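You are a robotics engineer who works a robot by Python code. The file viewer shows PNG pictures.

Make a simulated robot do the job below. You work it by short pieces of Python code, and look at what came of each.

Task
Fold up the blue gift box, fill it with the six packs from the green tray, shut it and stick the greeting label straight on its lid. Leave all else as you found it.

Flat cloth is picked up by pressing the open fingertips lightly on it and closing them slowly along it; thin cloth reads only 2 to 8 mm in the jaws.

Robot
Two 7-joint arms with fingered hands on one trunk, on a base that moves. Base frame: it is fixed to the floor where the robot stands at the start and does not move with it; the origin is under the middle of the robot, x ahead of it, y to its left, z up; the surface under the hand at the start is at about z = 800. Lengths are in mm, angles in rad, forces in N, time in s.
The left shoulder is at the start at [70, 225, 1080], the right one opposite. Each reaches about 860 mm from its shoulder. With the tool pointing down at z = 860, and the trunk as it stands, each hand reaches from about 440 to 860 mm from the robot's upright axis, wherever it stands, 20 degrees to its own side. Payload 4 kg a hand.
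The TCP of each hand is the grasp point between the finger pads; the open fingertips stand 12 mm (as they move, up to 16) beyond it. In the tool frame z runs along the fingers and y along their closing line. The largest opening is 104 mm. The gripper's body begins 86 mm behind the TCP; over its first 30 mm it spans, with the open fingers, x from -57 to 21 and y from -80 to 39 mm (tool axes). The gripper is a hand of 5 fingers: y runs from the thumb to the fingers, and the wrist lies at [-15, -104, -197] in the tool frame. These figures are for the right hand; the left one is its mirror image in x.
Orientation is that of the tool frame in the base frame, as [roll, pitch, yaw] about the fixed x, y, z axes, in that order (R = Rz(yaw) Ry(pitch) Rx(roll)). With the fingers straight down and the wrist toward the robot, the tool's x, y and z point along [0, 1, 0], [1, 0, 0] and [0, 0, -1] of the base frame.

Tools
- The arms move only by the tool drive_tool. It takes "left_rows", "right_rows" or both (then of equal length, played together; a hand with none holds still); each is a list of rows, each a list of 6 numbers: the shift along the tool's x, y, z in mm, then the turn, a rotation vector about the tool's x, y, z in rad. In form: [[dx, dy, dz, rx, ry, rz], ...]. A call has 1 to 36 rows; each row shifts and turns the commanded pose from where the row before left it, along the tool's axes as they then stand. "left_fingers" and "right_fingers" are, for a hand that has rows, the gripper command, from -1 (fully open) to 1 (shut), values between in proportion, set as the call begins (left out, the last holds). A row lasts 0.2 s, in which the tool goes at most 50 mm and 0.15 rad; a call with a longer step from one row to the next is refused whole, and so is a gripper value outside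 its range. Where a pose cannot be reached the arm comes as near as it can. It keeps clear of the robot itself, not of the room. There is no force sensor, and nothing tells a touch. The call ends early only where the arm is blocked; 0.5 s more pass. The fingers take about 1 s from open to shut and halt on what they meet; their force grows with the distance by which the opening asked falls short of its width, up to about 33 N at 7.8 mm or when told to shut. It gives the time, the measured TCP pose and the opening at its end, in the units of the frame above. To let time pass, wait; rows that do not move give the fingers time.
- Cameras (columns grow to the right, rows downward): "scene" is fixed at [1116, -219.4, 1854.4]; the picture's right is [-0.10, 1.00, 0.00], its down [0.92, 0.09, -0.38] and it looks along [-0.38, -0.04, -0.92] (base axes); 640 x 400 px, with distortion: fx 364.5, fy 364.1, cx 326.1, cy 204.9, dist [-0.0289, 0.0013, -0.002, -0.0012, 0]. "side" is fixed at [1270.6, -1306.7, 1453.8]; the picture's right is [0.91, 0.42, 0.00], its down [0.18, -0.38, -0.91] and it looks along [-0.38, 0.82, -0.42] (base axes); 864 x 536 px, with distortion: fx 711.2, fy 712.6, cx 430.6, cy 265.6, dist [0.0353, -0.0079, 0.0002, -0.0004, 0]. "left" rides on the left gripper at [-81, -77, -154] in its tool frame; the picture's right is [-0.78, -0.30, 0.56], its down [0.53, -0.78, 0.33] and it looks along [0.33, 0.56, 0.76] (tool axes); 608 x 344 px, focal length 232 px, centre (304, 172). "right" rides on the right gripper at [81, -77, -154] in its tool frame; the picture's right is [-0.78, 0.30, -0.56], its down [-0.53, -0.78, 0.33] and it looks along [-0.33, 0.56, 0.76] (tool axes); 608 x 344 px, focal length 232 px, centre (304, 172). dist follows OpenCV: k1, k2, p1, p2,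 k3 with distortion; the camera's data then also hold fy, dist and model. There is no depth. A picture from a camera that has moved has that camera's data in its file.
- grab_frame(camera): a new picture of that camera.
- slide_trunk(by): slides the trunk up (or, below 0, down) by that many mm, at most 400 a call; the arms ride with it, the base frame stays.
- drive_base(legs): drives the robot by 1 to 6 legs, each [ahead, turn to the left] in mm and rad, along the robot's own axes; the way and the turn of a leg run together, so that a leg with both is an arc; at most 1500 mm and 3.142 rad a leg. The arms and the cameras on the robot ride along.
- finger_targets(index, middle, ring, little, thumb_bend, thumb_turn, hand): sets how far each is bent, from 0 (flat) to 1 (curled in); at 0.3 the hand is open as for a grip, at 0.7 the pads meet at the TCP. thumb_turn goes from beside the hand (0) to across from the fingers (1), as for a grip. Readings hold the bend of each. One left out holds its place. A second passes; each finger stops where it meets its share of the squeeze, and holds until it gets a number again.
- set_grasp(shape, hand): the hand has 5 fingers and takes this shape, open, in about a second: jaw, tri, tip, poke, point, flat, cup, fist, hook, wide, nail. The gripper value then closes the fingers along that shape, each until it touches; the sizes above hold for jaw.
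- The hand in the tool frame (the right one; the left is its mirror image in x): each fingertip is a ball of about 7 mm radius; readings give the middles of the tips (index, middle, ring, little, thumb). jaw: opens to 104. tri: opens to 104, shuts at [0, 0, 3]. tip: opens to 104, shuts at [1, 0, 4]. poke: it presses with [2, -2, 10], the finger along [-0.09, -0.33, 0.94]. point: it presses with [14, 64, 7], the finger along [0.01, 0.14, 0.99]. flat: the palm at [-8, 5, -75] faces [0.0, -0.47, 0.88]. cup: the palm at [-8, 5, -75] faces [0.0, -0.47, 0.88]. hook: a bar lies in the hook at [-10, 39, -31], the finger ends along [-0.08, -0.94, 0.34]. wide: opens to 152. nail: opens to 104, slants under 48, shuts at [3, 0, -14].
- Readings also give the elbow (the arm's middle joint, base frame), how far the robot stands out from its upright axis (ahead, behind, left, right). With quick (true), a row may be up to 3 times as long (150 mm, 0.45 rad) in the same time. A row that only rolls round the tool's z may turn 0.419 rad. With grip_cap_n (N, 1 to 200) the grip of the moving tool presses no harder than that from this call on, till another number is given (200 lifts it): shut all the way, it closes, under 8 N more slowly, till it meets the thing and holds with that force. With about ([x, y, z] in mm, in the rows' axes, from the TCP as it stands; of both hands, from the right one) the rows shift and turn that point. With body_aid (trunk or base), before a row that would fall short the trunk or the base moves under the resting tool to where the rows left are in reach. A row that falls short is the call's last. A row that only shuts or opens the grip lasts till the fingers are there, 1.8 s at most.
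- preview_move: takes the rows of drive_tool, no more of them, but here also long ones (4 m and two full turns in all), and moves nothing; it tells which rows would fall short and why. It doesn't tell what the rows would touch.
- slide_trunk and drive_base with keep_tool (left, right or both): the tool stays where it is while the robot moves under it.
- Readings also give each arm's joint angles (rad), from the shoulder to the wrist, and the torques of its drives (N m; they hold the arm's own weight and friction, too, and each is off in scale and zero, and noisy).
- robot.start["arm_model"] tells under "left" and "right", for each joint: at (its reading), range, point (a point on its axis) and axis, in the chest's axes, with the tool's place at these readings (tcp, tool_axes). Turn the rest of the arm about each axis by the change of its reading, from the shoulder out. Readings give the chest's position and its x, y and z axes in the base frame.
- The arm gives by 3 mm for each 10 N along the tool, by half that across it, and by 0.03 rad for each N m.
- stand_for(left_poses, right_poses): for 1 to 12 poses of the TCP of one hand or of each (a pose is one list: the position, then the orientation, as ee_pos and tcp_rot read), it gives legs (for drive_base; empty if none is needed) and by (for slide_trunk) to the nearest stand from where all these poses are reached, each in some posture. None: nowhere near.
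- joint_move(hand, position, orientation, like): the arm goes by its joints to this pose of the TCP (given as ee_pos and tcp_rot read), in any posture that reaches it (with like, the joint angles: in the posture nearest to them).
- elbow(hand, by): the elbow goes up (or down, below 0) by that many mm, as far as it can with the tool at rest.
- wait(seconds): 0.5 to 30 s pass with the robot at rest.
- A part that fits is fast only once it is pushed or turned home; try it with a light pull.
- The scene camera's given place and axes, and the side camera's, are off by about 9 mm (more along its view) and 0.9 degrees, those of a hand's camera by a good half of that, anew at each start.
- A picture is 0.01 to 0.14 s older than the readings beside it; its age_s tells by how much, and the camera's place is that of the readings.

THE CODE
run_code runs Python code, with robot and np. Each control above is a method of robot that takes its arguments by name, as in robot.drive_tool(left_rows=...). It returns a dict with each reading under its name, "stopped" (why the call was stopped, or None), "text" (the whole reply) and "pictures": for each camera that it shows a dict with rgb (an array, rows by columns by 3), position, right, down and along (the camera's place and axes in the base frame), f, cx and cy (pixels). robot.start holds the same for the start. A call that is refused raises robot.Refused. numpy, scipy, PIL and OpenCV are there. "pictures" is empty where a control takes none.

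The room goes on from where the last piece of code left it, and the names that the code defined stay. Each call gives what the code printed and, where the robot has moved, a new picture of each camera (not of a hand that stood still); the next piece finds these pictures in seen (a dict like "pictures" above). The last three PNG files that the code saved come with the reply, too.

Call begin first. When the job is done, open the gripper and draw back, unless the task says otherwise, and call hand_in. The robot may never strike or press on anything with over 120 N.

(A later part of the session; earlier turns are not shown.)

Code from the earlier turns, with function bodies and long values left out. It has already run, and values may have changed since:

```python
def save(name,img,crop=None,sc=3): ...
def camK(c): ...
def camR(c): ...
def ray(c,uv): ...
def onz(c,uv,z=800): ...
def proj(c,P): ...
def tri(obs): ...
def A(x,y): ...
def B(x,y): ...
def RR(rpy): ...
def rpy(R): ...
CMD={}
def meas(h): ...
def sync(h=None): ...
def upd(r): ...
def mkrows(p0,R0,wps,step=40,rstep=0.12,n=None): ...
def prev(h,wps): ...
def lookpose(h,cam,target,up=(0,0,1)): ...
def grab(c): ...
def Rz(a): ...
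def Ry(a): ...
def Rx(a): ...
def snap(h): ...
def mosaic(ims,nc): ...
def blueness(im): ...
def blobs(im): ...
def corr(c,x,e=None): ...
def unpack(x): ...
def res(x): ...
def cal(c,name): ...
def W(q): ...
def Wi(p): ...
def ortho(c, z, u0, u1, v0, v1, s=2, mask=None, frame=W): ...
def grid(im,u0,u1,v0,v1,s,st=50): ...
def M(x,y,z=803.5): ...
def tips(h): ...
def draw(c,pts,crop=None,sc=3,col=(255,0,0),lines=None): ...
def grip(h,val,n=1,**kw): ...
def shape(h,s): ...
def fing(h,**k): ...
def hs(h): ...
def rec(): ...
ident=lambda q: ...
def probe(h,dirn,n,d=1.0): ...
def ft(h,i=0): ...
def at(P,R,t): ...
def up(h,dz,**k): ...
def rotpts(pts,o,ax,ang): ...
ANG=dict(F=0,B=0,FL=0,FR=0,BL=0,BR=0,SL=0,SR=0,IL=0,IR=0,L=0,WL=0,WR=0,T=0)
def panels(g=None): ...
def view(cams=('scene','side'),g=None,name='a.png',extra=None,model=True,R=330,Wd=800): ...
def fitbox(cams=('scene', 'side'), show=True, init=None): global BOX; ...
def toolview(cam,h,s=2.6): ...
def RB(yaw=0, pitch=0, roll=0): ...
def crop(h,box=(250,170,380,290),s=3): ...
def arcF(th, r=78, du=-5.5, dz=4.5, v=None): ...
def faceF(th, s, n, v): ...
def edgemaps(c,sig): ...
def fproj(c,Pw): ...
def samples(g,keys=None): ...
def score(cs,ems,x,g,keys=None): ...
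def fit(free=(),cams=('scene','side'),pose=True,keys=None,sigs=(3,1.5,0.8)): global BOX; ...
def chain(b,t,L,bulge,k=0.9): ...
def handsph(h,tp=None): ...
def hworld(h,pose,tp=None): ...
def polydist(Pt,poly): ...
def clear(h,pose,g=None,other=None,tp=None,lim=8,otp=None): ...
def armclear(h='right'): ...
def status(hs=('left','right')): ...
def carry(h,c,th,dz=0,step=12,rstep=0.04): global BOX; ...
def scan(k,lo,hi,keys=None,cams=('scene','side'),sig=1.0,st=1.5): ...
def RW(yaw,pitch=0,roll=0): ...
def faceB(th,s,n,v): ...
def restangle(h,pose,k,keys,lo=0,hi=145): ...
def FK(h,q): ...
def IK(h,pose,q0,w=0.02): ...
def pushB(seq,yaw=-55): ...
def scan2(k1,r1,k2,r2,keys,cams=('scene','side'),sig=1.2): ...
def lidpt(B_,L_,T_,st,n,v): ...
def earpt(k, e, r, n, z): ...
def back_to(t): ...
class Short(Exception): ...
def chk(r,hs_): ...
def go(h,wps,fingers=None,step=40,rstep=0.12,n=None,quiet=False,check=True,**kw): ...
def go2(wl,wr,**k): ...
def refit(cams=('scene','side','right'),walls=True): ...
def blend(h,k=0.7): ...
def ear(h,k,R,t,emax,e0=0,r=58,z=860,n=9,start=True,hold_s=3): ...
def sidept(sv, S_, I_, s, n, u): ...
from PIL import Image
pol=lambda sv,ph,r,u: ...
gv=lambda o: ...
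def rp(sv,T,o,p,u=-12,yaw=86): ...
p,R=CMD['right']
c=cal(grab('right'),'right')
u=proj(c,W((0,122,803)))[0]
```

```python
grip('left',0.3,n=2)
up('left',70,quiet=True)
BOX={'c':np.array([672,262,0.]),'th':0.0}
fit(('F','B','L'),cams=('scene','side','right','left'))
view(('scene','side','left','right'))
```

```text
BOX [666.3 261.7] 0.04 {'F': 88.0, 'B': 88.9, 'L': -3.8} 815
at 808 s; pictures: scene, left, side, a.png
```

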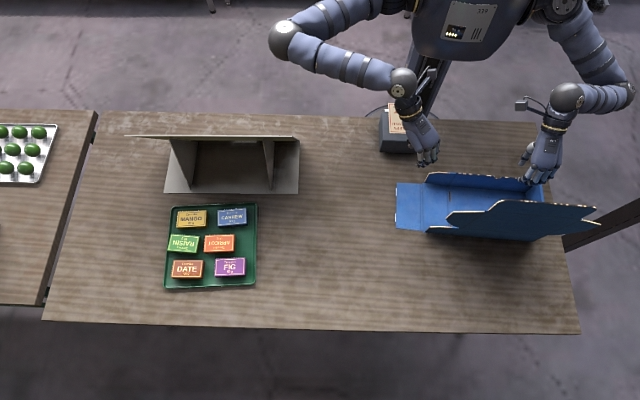

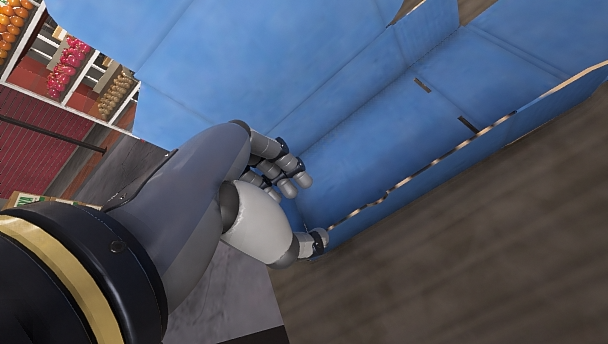

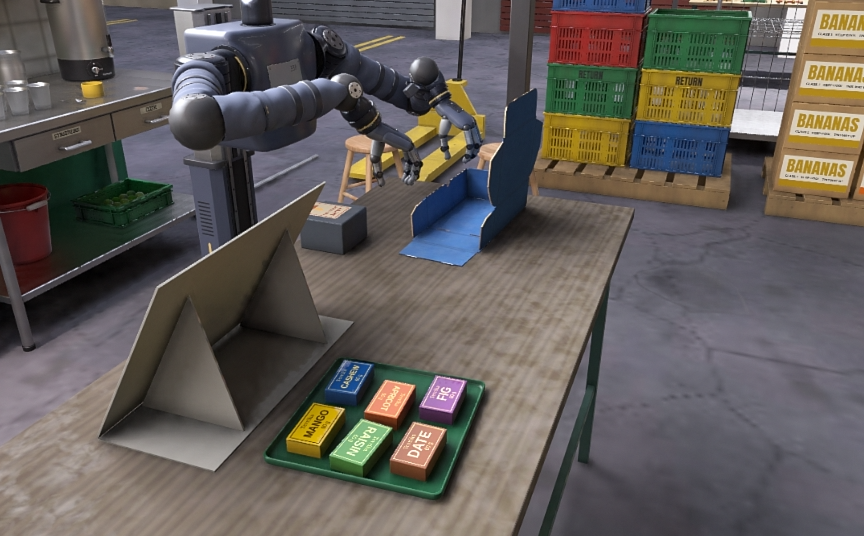

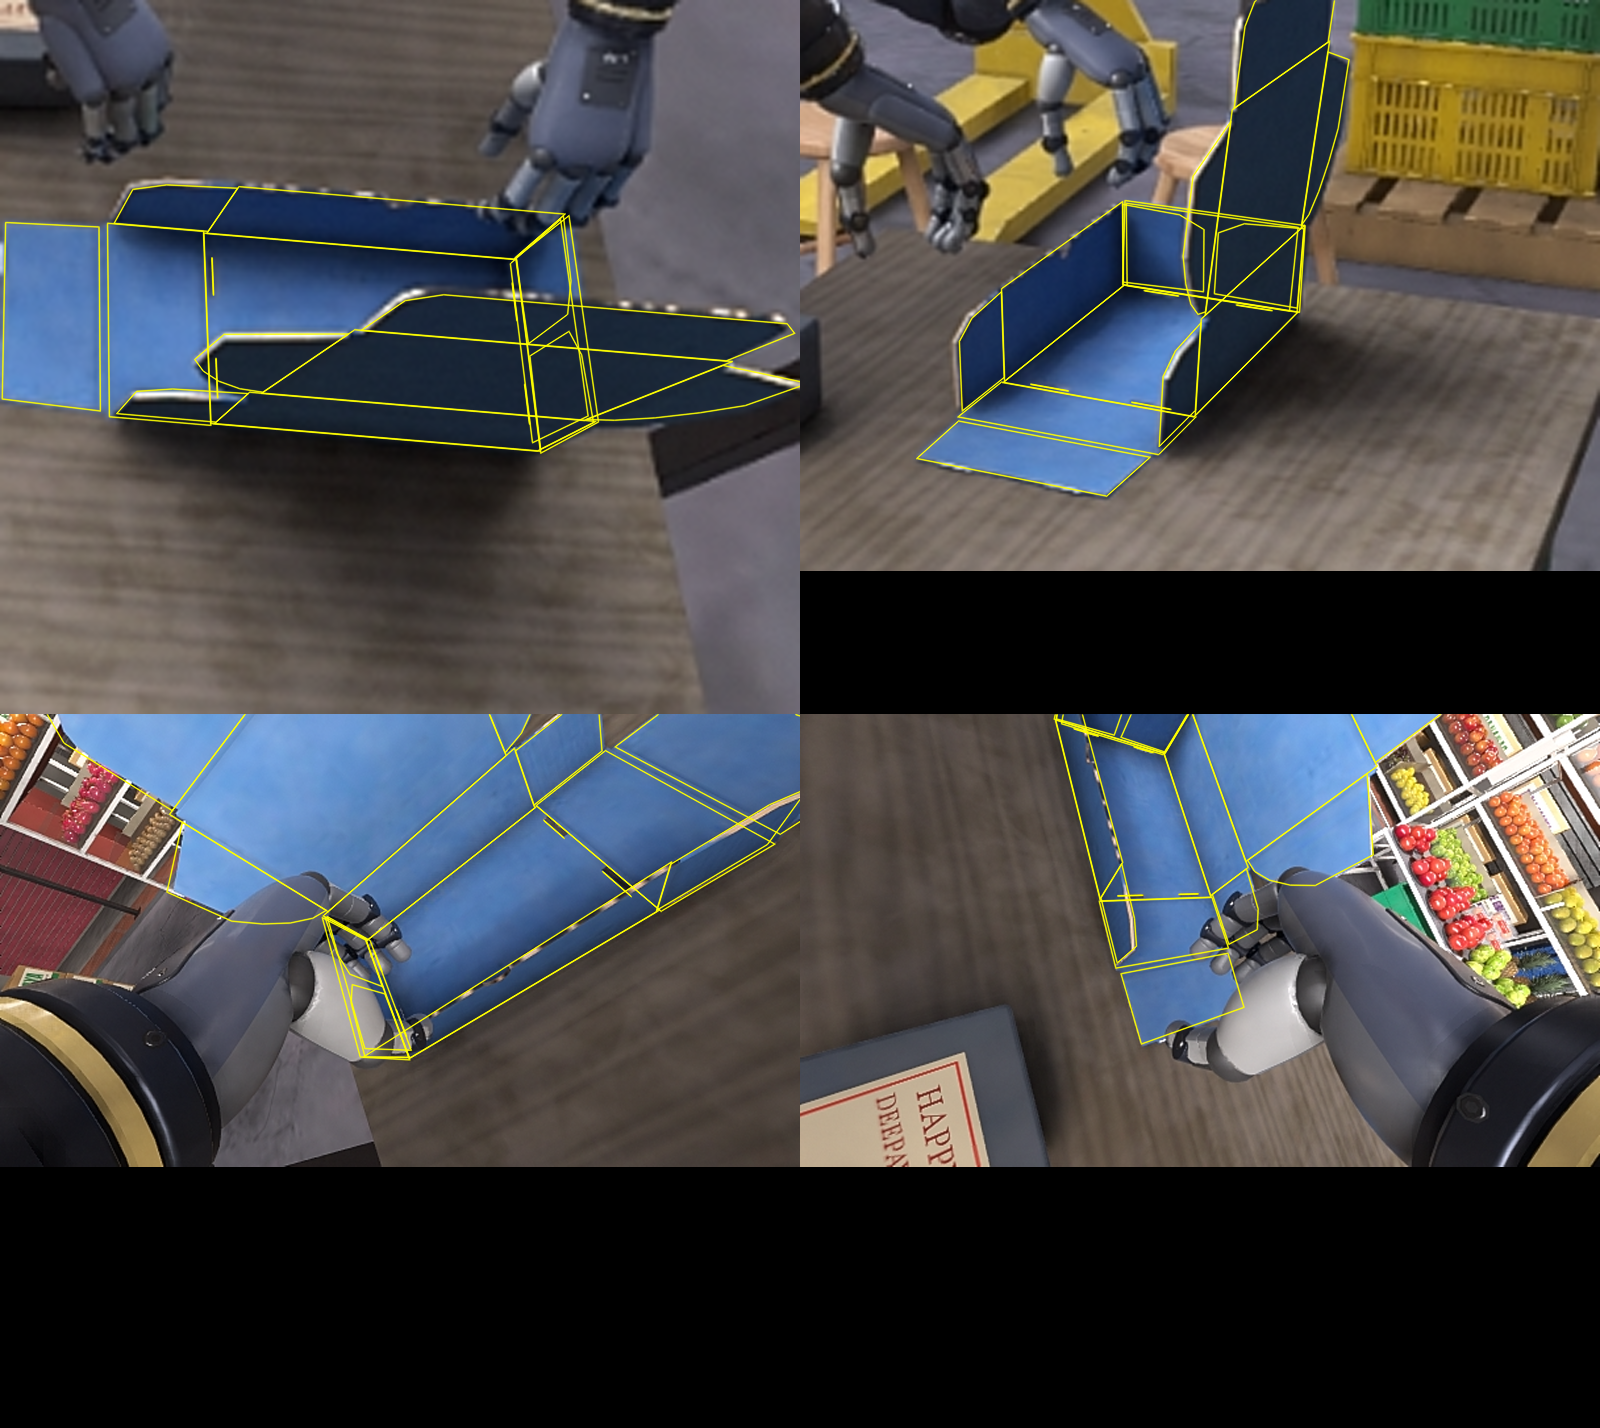

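```python
ANG.update(F=86,B=87,L=-1)
grip('left',-1,n=2)
shape('right','point');tr=ft('right',0);print(tr)
for u in (-56,-60,-64):
  for ro in (0,4):
    print(u,ro,clear('left',(W((u,12,812)),RB(-88,0,ro)),{'F':89}))
HL=(W((-60,12,805)),RB(-88,0,4))
prev('left',[(W((-45,30,940)),RB(-88,0,4)),(W((-45,12,830)),HL[1]),HL])
Rf=RB(60,-7)
for e in (0,30,60,90,105,119):
    ps=at(earpt('FR',e,61,10,857),Rf,tr);print(e,Wi(ps[0]).round(),clear('right',ps,{'FR':e},other=(HL[0]+(0,0,7),HL[1])))
prev('right',[at(earpt('FR',e,61,10,857),Rf,tr) for e in (0,30,60,90,119)])
```

```text
[13.2 60.6  2.3]
-56 0 {'base:m3': -3, 'base:i3': -2, 'base:t3': -1, 'base:r3': 1, 'F:t1': 4, 'F:palm': 5, 'F:i1': 5, 'F:i2': 8, 'tab:m3': 1, 'tab:i3': 2, 'tab:t3': 3, 'tab:r3': 4}
-56 4 {'base:i3': -3, 'base:m3': -2, 'base:t3': -1, 'base:r3': 2, 'F:t1': -1, 'F:palm': 0, 'F:i1': 0, 'F:i2': 5, 'F:t2': 7, 'tab:i3': 1, 'tab:m3': 2, 'tab:t3': 3, 'tab:r3': 6}
-60 0 {'base:m3': -3, 'base:i3': -2, 'base:t3': -1, 'base:r3': 1, 'F:t1': 0, 'F:i1': 1, 'F:palm': 2, 'F:i2': 4, 'F:i3': 6, 'F:t2': 6, 'tab:m3': 1, 'tab:i3': 2, 'tab:t3': 3, 'tab:r3': 4}
-60 4 {'base:i3': -3, 'base:m3': -2, 'base:t3': -1, 'base:r3': 2, 'F:t1': -5, 'F:i1': -4, 'F:palm': -3, 'F:i2': 1, 'F:t2': 3, 'F:i3': 5, 'F:t3': 7, 'tab:i3': 1, 'tab:m3': 2, 'tab:t3': 3, 'tab:r3': 6}
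-64 0 {'base:m3': -3, 'base:i3': -2, 'base:t3': -1, 'base:r3': 1, 'F:t1': -4, 'F:i1': -3, 'F:palm': -1, 'F:i2': 0, 'F:i3': 2, 'F:t2': 2, 'F:t3': 4, 'tab:m3': 1, 'tab:i3': 2, 'tab:t3': 3, 'tab:r3': 4}
-64 4 {'base:i3': -3, 'base:m3': -2, 'base:t3': -1, 'base:r3': 2, 'F:t1': -8, 'F:i1': -8, 'F:palm': -4, 'F:i2': -3, 'F:t2': -1, 'F:i3': 1, 'F:t3': 3, 'tab:i3': 1, 'tab:m3': 2, 'tab:t3': 3, 'tab:r3': 6}
every row is in reach
left fingertips at the last pose, as now bent (base frame): [[602.0, 217.0, 801.0], [619.0, 216.0, 801.0], [634.0, 217.0, 805.0], [649.0, 219.0, 826.0], [603.0, 334.0, 803.0]]
0 [-114. -245.  867.] {'FR:i2': -2, 'FR:i3': -2, 'hands i2-m1': 125}
30 [ -82. -242.  867.] {'FR:i2': -4, 'FR:i3': -4, 'hands i2-m1': 116}
60 [ -56. -223.  867.] {'FR:i2': -4, 'FR:i3': -4, 'hands i2-l2': 94}
90 [ -43. -194.  867.] {'FR:i2': -3, 'FR:i3': -3, 'hands i2-l2': 64}
105 [ -42. -178.  867.] {'FR:i2': -2, 'FR:i3': -2, 'hands i2-l2': 48}
119 [ -46. -163.  867.] {'FR:i2': -1, 'FR:i3': -1, 'hands i2-l2': 34}
every row is in reach
right fingertips at the last pose, as now bent (base frame): [[639.0, 156.0, 858.0], [630.0, 93.0, 922.0], [641.0, 83.0, 925.0], [652.0, 77.0, 930.0], [623.0, 139.0, 890.0]]
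at 815 s; pictures: scene, right, left, side
```

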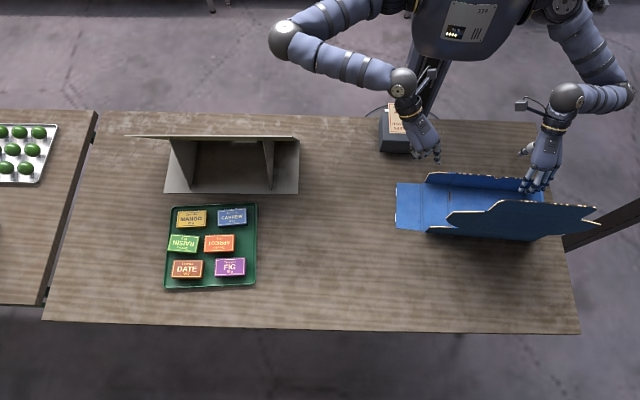

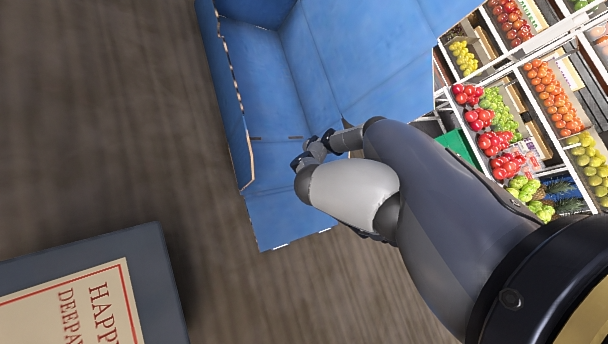

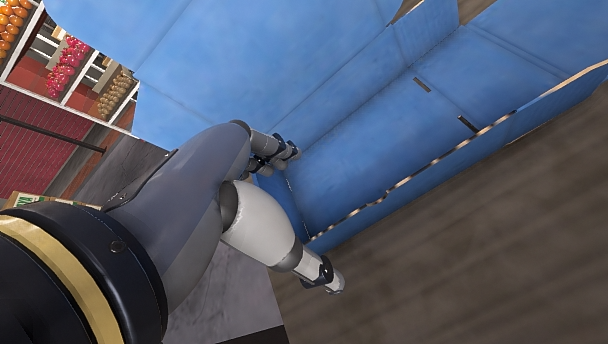

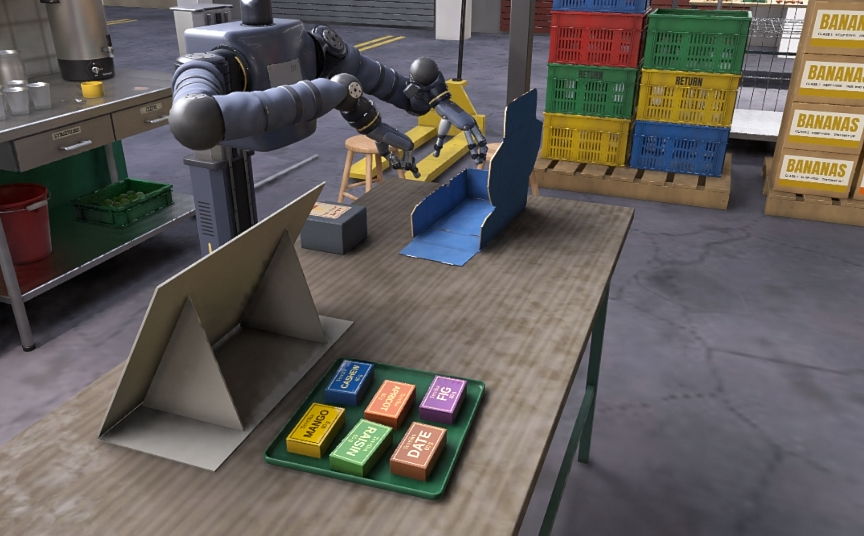

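```python
go('right',[(W((-115,-245,950)),Rf)],quiet=True)
RLh=RB(-88)
go('left',[(W((-50,25,940)),RLh)],quiet=True);blend('left')
go('left',[(W((-50,12,830)),RLh),(W((-61,12,822)),RLh)],step=25,quiet=True)
go('left',[(W((-61,12,805)),RLh)],step=6)
tr=ft('right',0);print(tr)
ANG['F']=87
ear('right','FR',Rf,tr,119,r=61,z=857,n=10,hold_s=4)
view(('scene','side','left','right'))
```

```text
L [-60.9  13.2 811.8] err [0.1 1.2 6.8] [-1.1 -0.6  0. ] j [ 0.7  0.8 -0.8  1.7  1.5 -1.3 -1. ] elb [349. 543. 975.] 
[13.  59.1  2.6]
R [ -43.5 -162.3  866.9] err [ 0.6 -0.6  0.1] [-0.3 -0.3  0. ] j [ 1.4  0.5 -1.6  1.7  1.3 -1.   0.2] elb [ 477. -262. 1109.] board 113
FR [(122.0, 24), (108.0, 14)]
FR [(86.5, 24), (89.5, 23), (79.0, 12)]
at 835 s; pictures: scene, right, left, side, a.png
```

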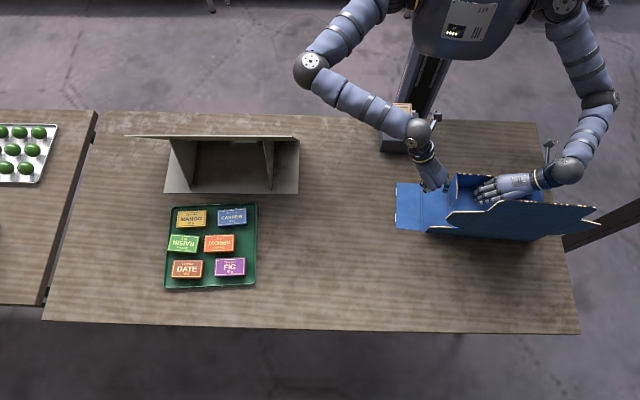

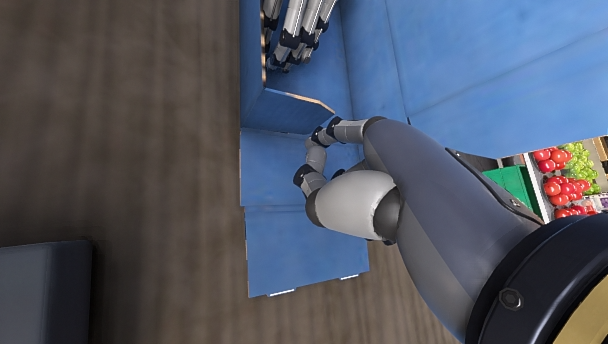

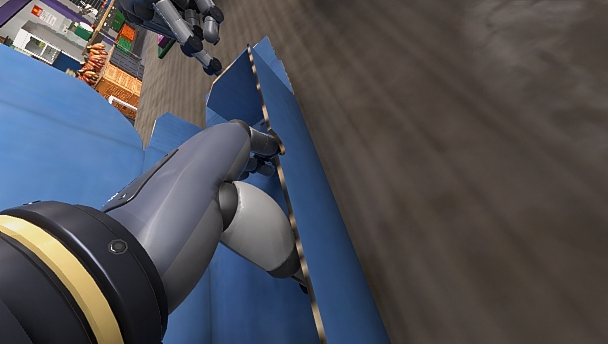

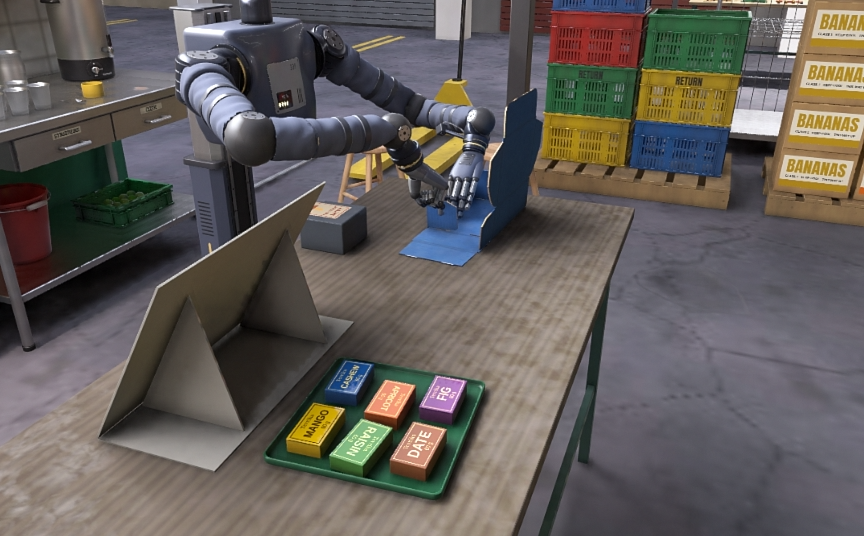

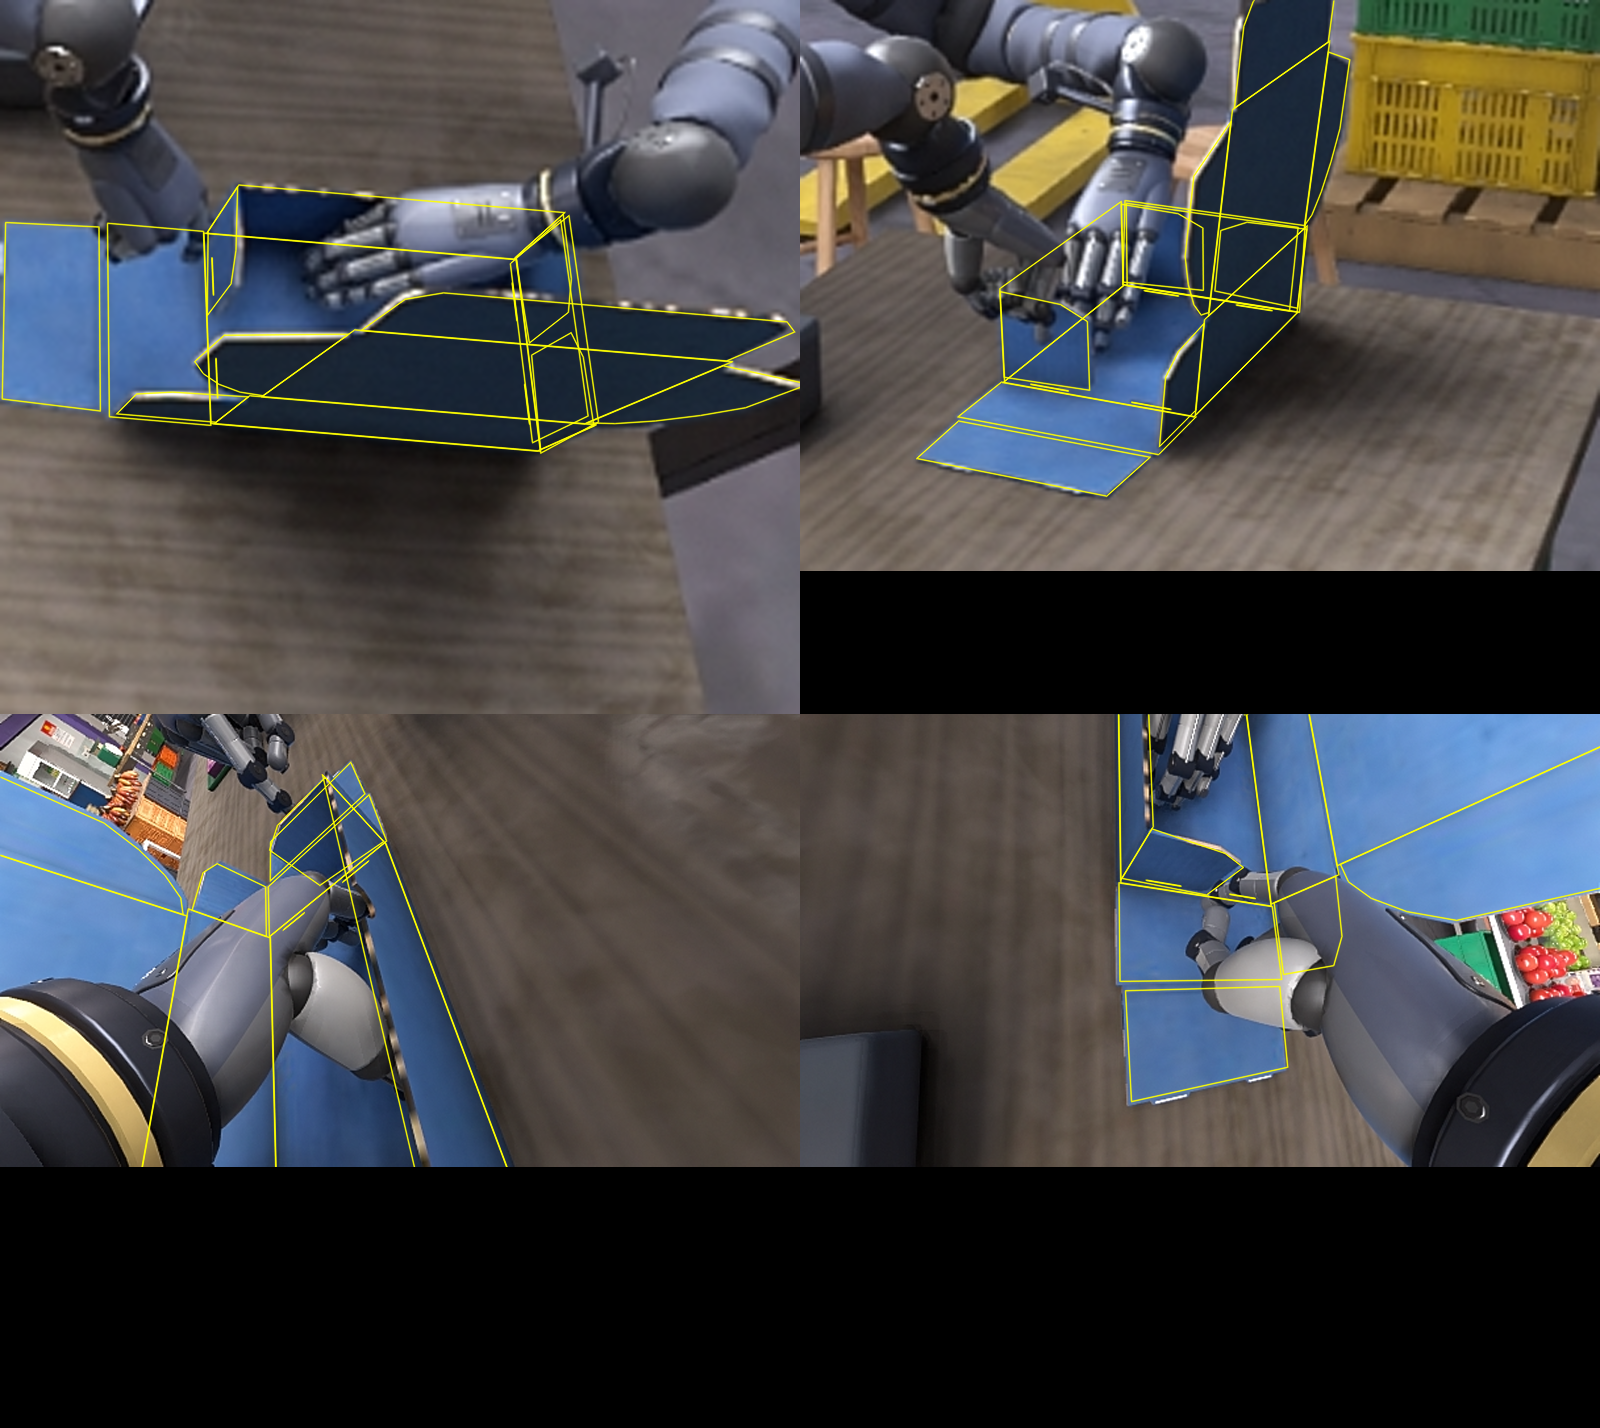

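```python
ANG['FR']=88
HL=(W((25,12,812)),RLh);print(clear('left',HL))
Rb=RB(35,-5)
path=[at(W((20,-240,900)),Rb,tr),at(W((60,-240,860)),Rb,tr),at(W((100,-235,857)),Rb,tr),at(W((100,-205,857)),Rb,tr),at(earpt('BR',0,61,13,857),Rb,tr)]
for ps in path: print(Wi(ps[0]).round(),clear('right',ps))
for r_ in (61,66):
  for e in (0,10,20,30,45,60,90,105,119):
    ps=at(earpt('BR',e,r_,10,857),Rb,tr);print(r_,e,Wi(ps[0]).round(),clear('right',ps,{'BR':e},other=HL))
prev('right',path+[at(earpt('BR',e,61,10,857),Rb,tr) for e in (0,30,60,90,119)])
```

```text
{'base:m3': -3, 'base:i3': -2, 'base:t3': 0, 'base:r3': 1, 'B:l1': 1, 'B:l2': 1, 'B:l3': 2, 'B:palm': 3, 'L:palm': -2, 'L:l1': 0, 'L:l2': 5, 'tab:m3': 1, 'tab:i3': 2, 'tab:t3': 4, 'tab:r3': 4}
[ -21. -284.  908.] {}
[  19. -284.  868.] {}
[  59. -279.  865.] {}
[  59. -249.  865.] {}
[  57. -231.  865.] {'BR:i3': 7, 'WR:palm': 4, 'WR:i1': 5}
61 0 [  54. -231.  865.] {'BR:i3': 4, 'BR:i2': 5, 'WR:palm': 5, 'WR:i1': 6, 'hands i2-l2': 116}
61 10 [  43. -232.  865.] {'BR:i3': 3, 'BR:i2': 4, 'hands i2-l2': 115}
61 20 [  32. -231.  865.] {'BR:i3': 3, 'BR:i2': 3, 'hands i2-l2': 113}
61 30 [  22. -228.  865.] {'BR:i2': 2, 'BR:i3': 2, 'hands i2-l2': 110}
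61 45 [   8. -220.  865.] {'BR:i2': 0, 'BR:i3': 0, 'hands i2-l2': 103}
61 60 [  -4. -209.  865.] {'BR:i2': -2, 'BR:i3': -2, 'hands i2-l2': 95}
61 90 [ -17. -180.  865.] {'BR:i2': -5, 'BR:i3': -5, 'hands i3-m1': 69}
61 105 [ -18. -164.  865.] {'BR:i2': -6, 'BR:i3': -6, 'hands i3-m1': 54}
61 119 [ -14. -149.  865.] {'BR:i2': -6, 'BR:i3': -6, 'hands i3-m1': 39}
66 0 [  54. -236.  865.] {'BR:i3': 4, 'BR:i2': 6, 'hands i2-l2': 121}
66 10 [  42. -237.  865.] {'BR:i3': 3, 'BR:i2': 5, 'hands i2-l2': 119}
66 20 [  31. -235.  865.] {'BR:i3': 3, 'BR:i2': 4, 'hands i2-l2': 117}
66 30 [  19. -232.  865.] {'BR:i3': 2, 'BR:i2': 2, 'hands i2-l2': 114}
66 45 [   4. -224.  865.] {'BR:i2': 0, 'BR:i3': 0, 'hands i2-l2': 107}
66 60 [  -8. -211.  865.] {'BR:i2': -1, 'BR:i3': -1, 'hands i2-l2': 99}
66 90 [ -22. -180.  865.] {'BR:i2': -4, 'BR:i3': -4, 'hands i3-m1': 70}
66 105 [ -23. -162.  865.] {'BR:i2': -5, 'BR:i3': -5, 'hands i3-m1': 53}
66 119 [ -19. -147.  865.] {'BR:i2': -4, 'BR:i3': -4, 'hands i3-m1': 38}
every row is in reach
right fingertips at the last pose, as now bent (base frame): [[694.0, 159.0, 859.0], [656.0, 103.0, 923.0], [662.0, 90.0, 928.0], [670.0, 80.0, 933.0], [668.0, 146.0, 889.0]]
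at 837 s; pictures: scene, side
```

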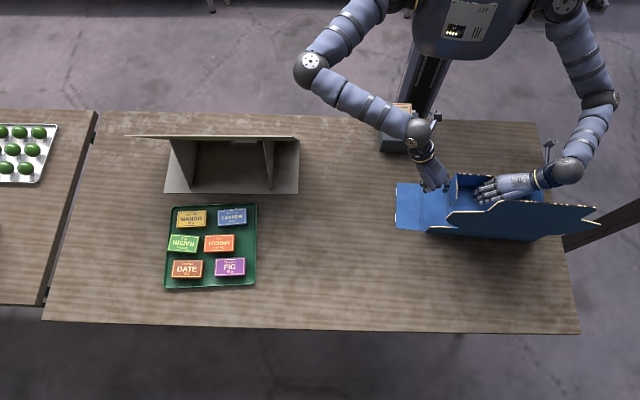

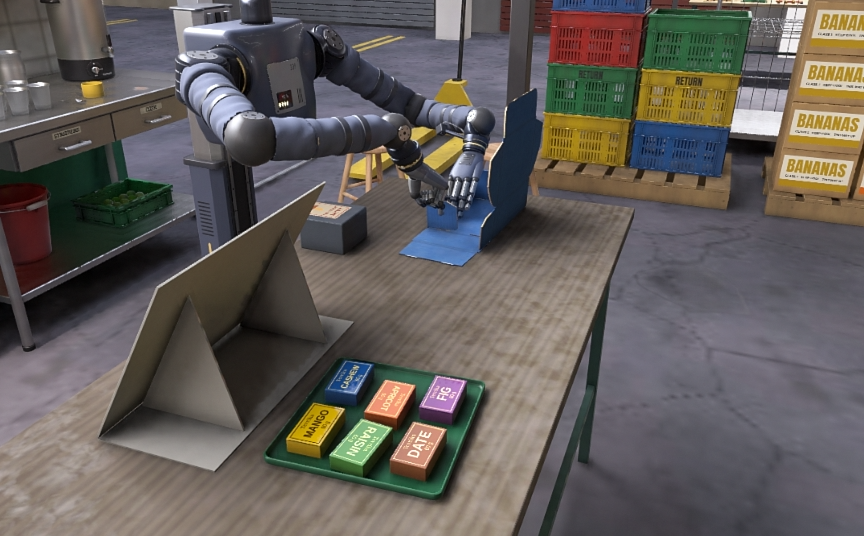

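```python
go('left',[(W((-61,12,826)),RLh),(W((23,12,826)),RLh)],step=25,quiet=True)
go('left',[(W((23,12,805)),RLh)],step=7)
go('right',[at(W((-20,-200,870)),Rf,tr)],quiet=True)
go('right',path[:3],step=30,quiet=True);blend('right')
go('right',path[3:4]+[at(earpt('BR',0,64,13,857),Rb,tr)],step=12)
ear('right','BR',Rb,tr,118,r=63,z=857,n=10,start=False,hold_s=4)
view(('scene','side','left','right'))
```

```text
L [ 21.7  13.3 812.5] err [-1.3  1.3  7.5] [-1.  -0.5 -0. ] j [ 0.9  0.6 -0.8  1.2  1.5 -1.4 -1.1] elb [408. 490. 987.] 
R [  56.8 -234.4  865.8] err [ 0.1 -0.6  1.1] [ 0.1 -0.1 -0. ] j [ 1.4  0.5 -1.6  1.5  1.2 -0.9  0.4] elb [ 470. -273. 1113.] board 110
R [ -16.4 -148.6  865.1] err [0.1 0.5 0.4] [ 0.  -0.1 -0.1] j [ 1.4  0.4 -1.6  1.7  1.  -1.1  0.8] elb [ 484. -240. 1103.] board 117
BR [(121.0, 30), (105.0, 14), (95.0, 11)]
BR [(94.0, 38), (91.0, 34), (71.5, 20)]
at 857 s; pictures: scene, right, left, side, a.png
```

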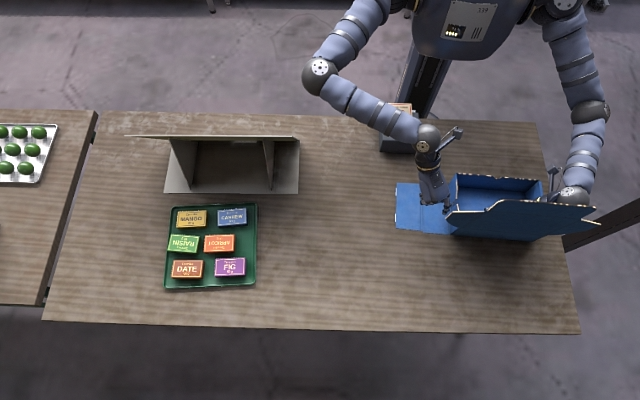

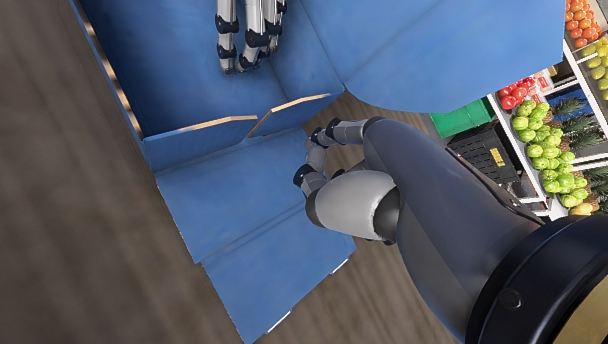

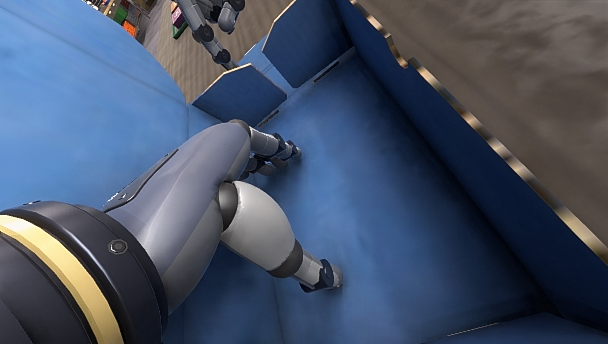

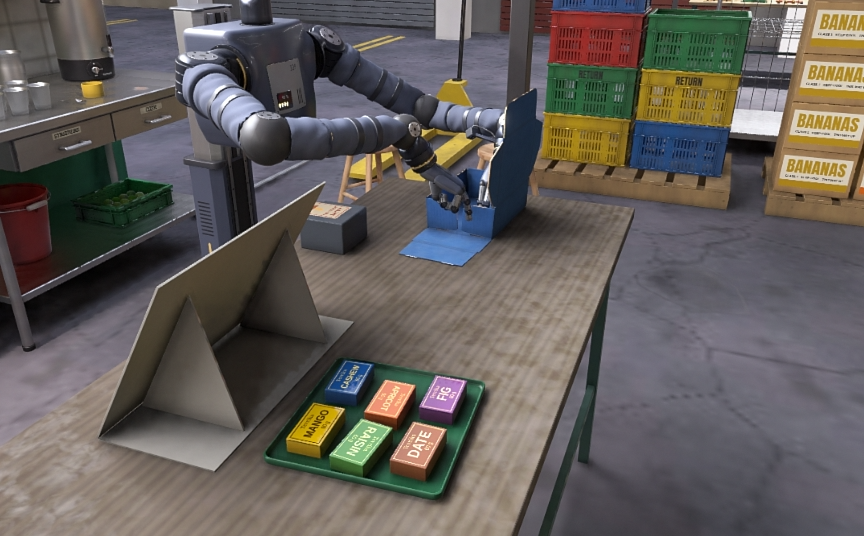

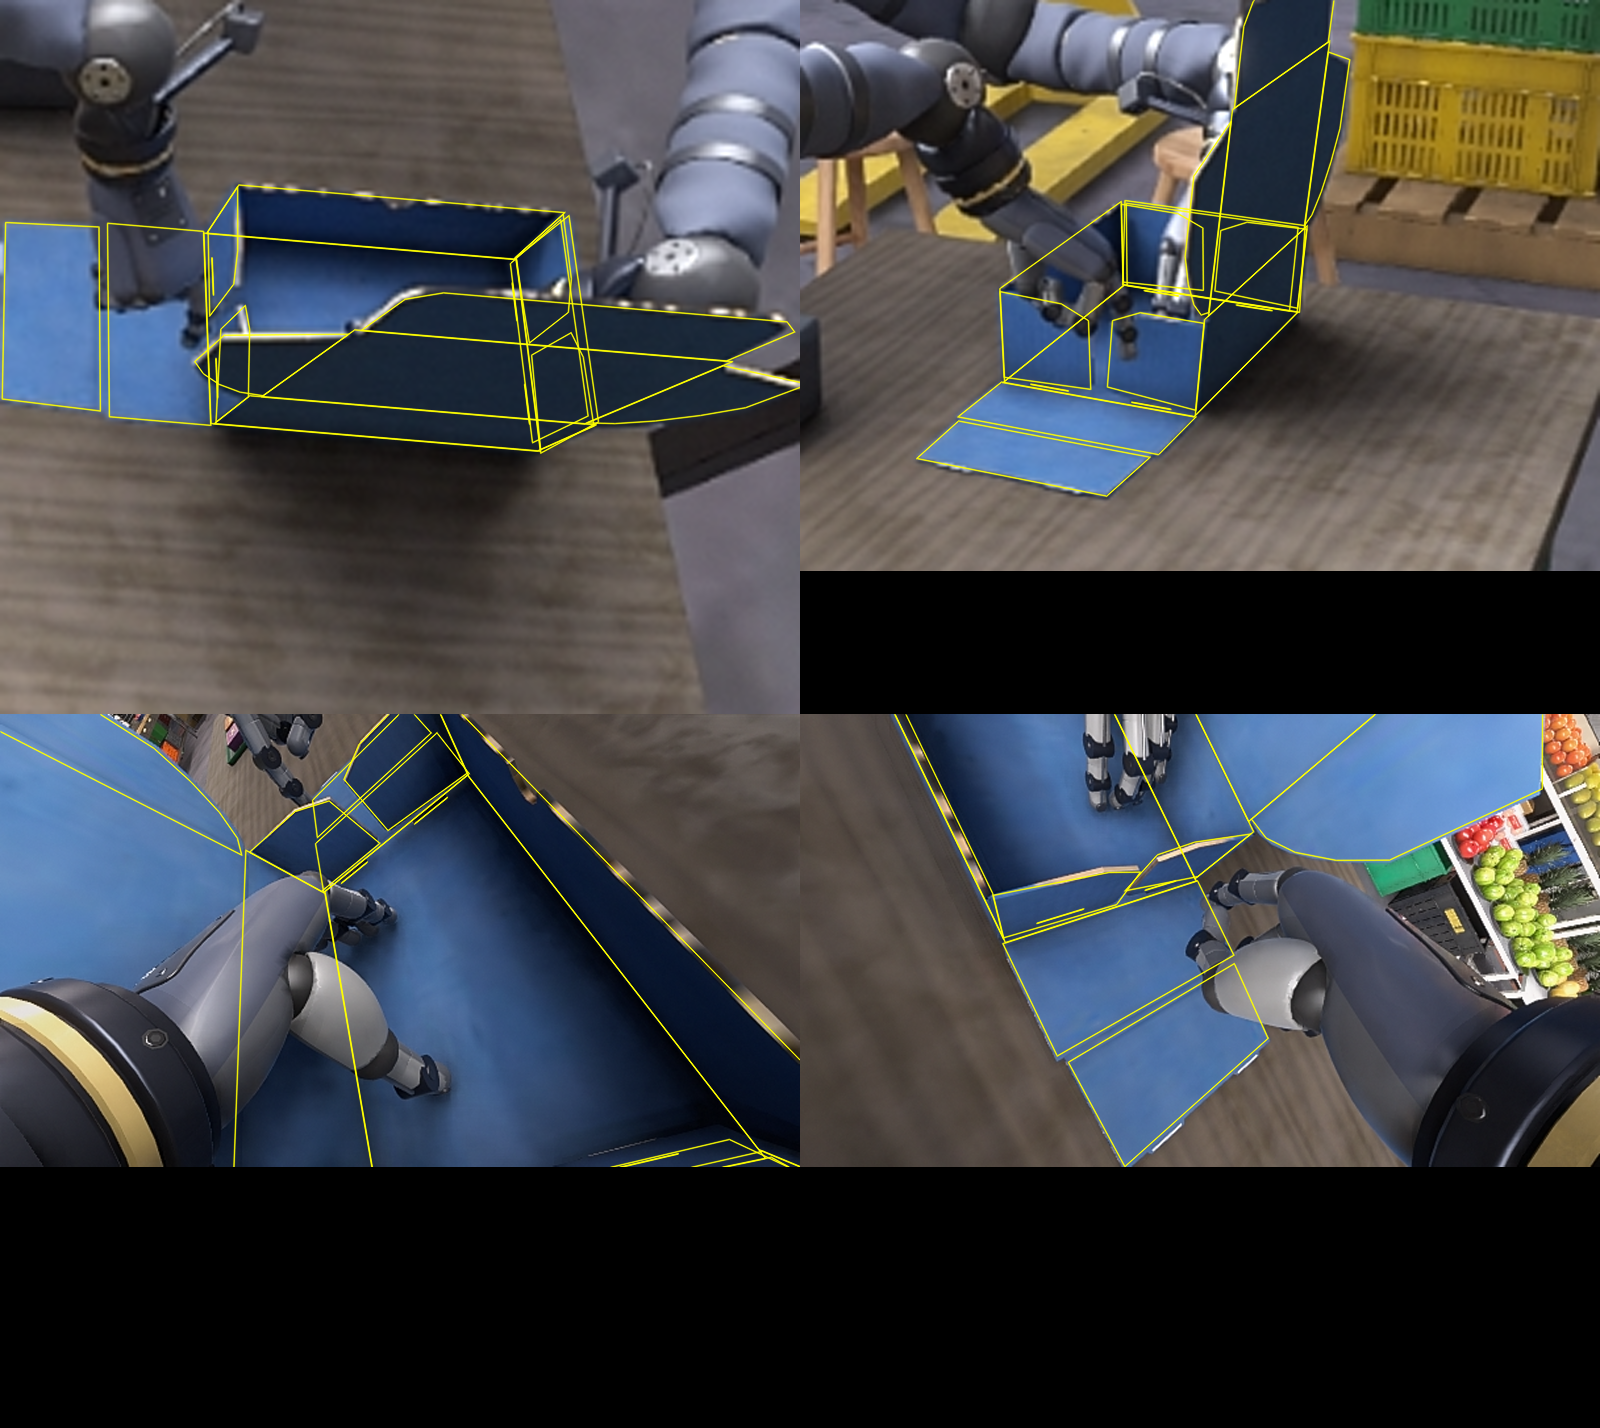

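```python
ANG.update(FR=89,BR=92)
go('right',[at(W((20,-200,865)),Rb,tr),at(W((0,-250,900)),Rb,tr)],quiet=True)
go('left',[(W((23,12,828)),RLh)],step=25,quiet=True)
grip('left',gv(80),n=1)
go('left',[(W((-12,53,828)),RLh)],step=25,quiet=True)
print(clear('left',(W((-12,53,812)),RLh)))
go('left',[(W((-12,53,805)),RLh)],step=7)
shape('right','nail');grip('right',0.2,n=3);fing('right',index=0.95);hs('right')
tr=ft('right',4)
Rn=RB(78,0)
go('right',[at(W((-12,-303,870)),Rn,tr)],quiet=True);blend('right')
go('right',[at(W((-12,-303,820)),Rn,tr)],step=20)
hs('right');print(Wi(tips('right')[4]))
view(('scene','side','left','right'))
```

```text
{'base:i3': -3, 'base:m3': -3, 'base:t3': -1, 'base:r3': 0, 'tab:i3': 1, 'tab:m3': 1, 'tab:t3': 2, 'tab:r3': 4}
L [-12.2  52.  814.2] err [-0.2 -1.   9.2] [-0.5 -0.5 -0.2] j [ 0.8  0.7 -0.8  1.4  1.6 -1.4 -1.1] elb [373. 533. 987.] 
right fingers 18.2 [0.81, 0.93, 0.95, 0.96, 0.42, 1.0] [[7.3, 1.6, -26.7], [-9.4, -4.5, -47.2], [-25.1, -7.0, -56.3], [-36.8, -8.1, -62.0], [0.6, -29.1, -15.7]]
R [  -5.3 -275.1  803. ] err [ 0.1 -0.4 -1.3] [0.  0.2 0.1] j [ 1.2  0.7 -1.5  1.5  1.8 -0.8 -0.8] elb [ 428. -320. 1071.] board 76
right fingers 23.7 [0.95, 0.93, 0.95, 0.96, 0.42, 1.0] [[5.5, -12.0, -49.0], [-9.4, -4.5, -47.2], [-25.1, -7.0, -56.3], [-36.8, -8.1, -62.0], [0.6, -29.1, -15.7]]
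[ -11.8 -303.4  818.7]
at 872 s; pictures: scene, right, left, side, a.png
```

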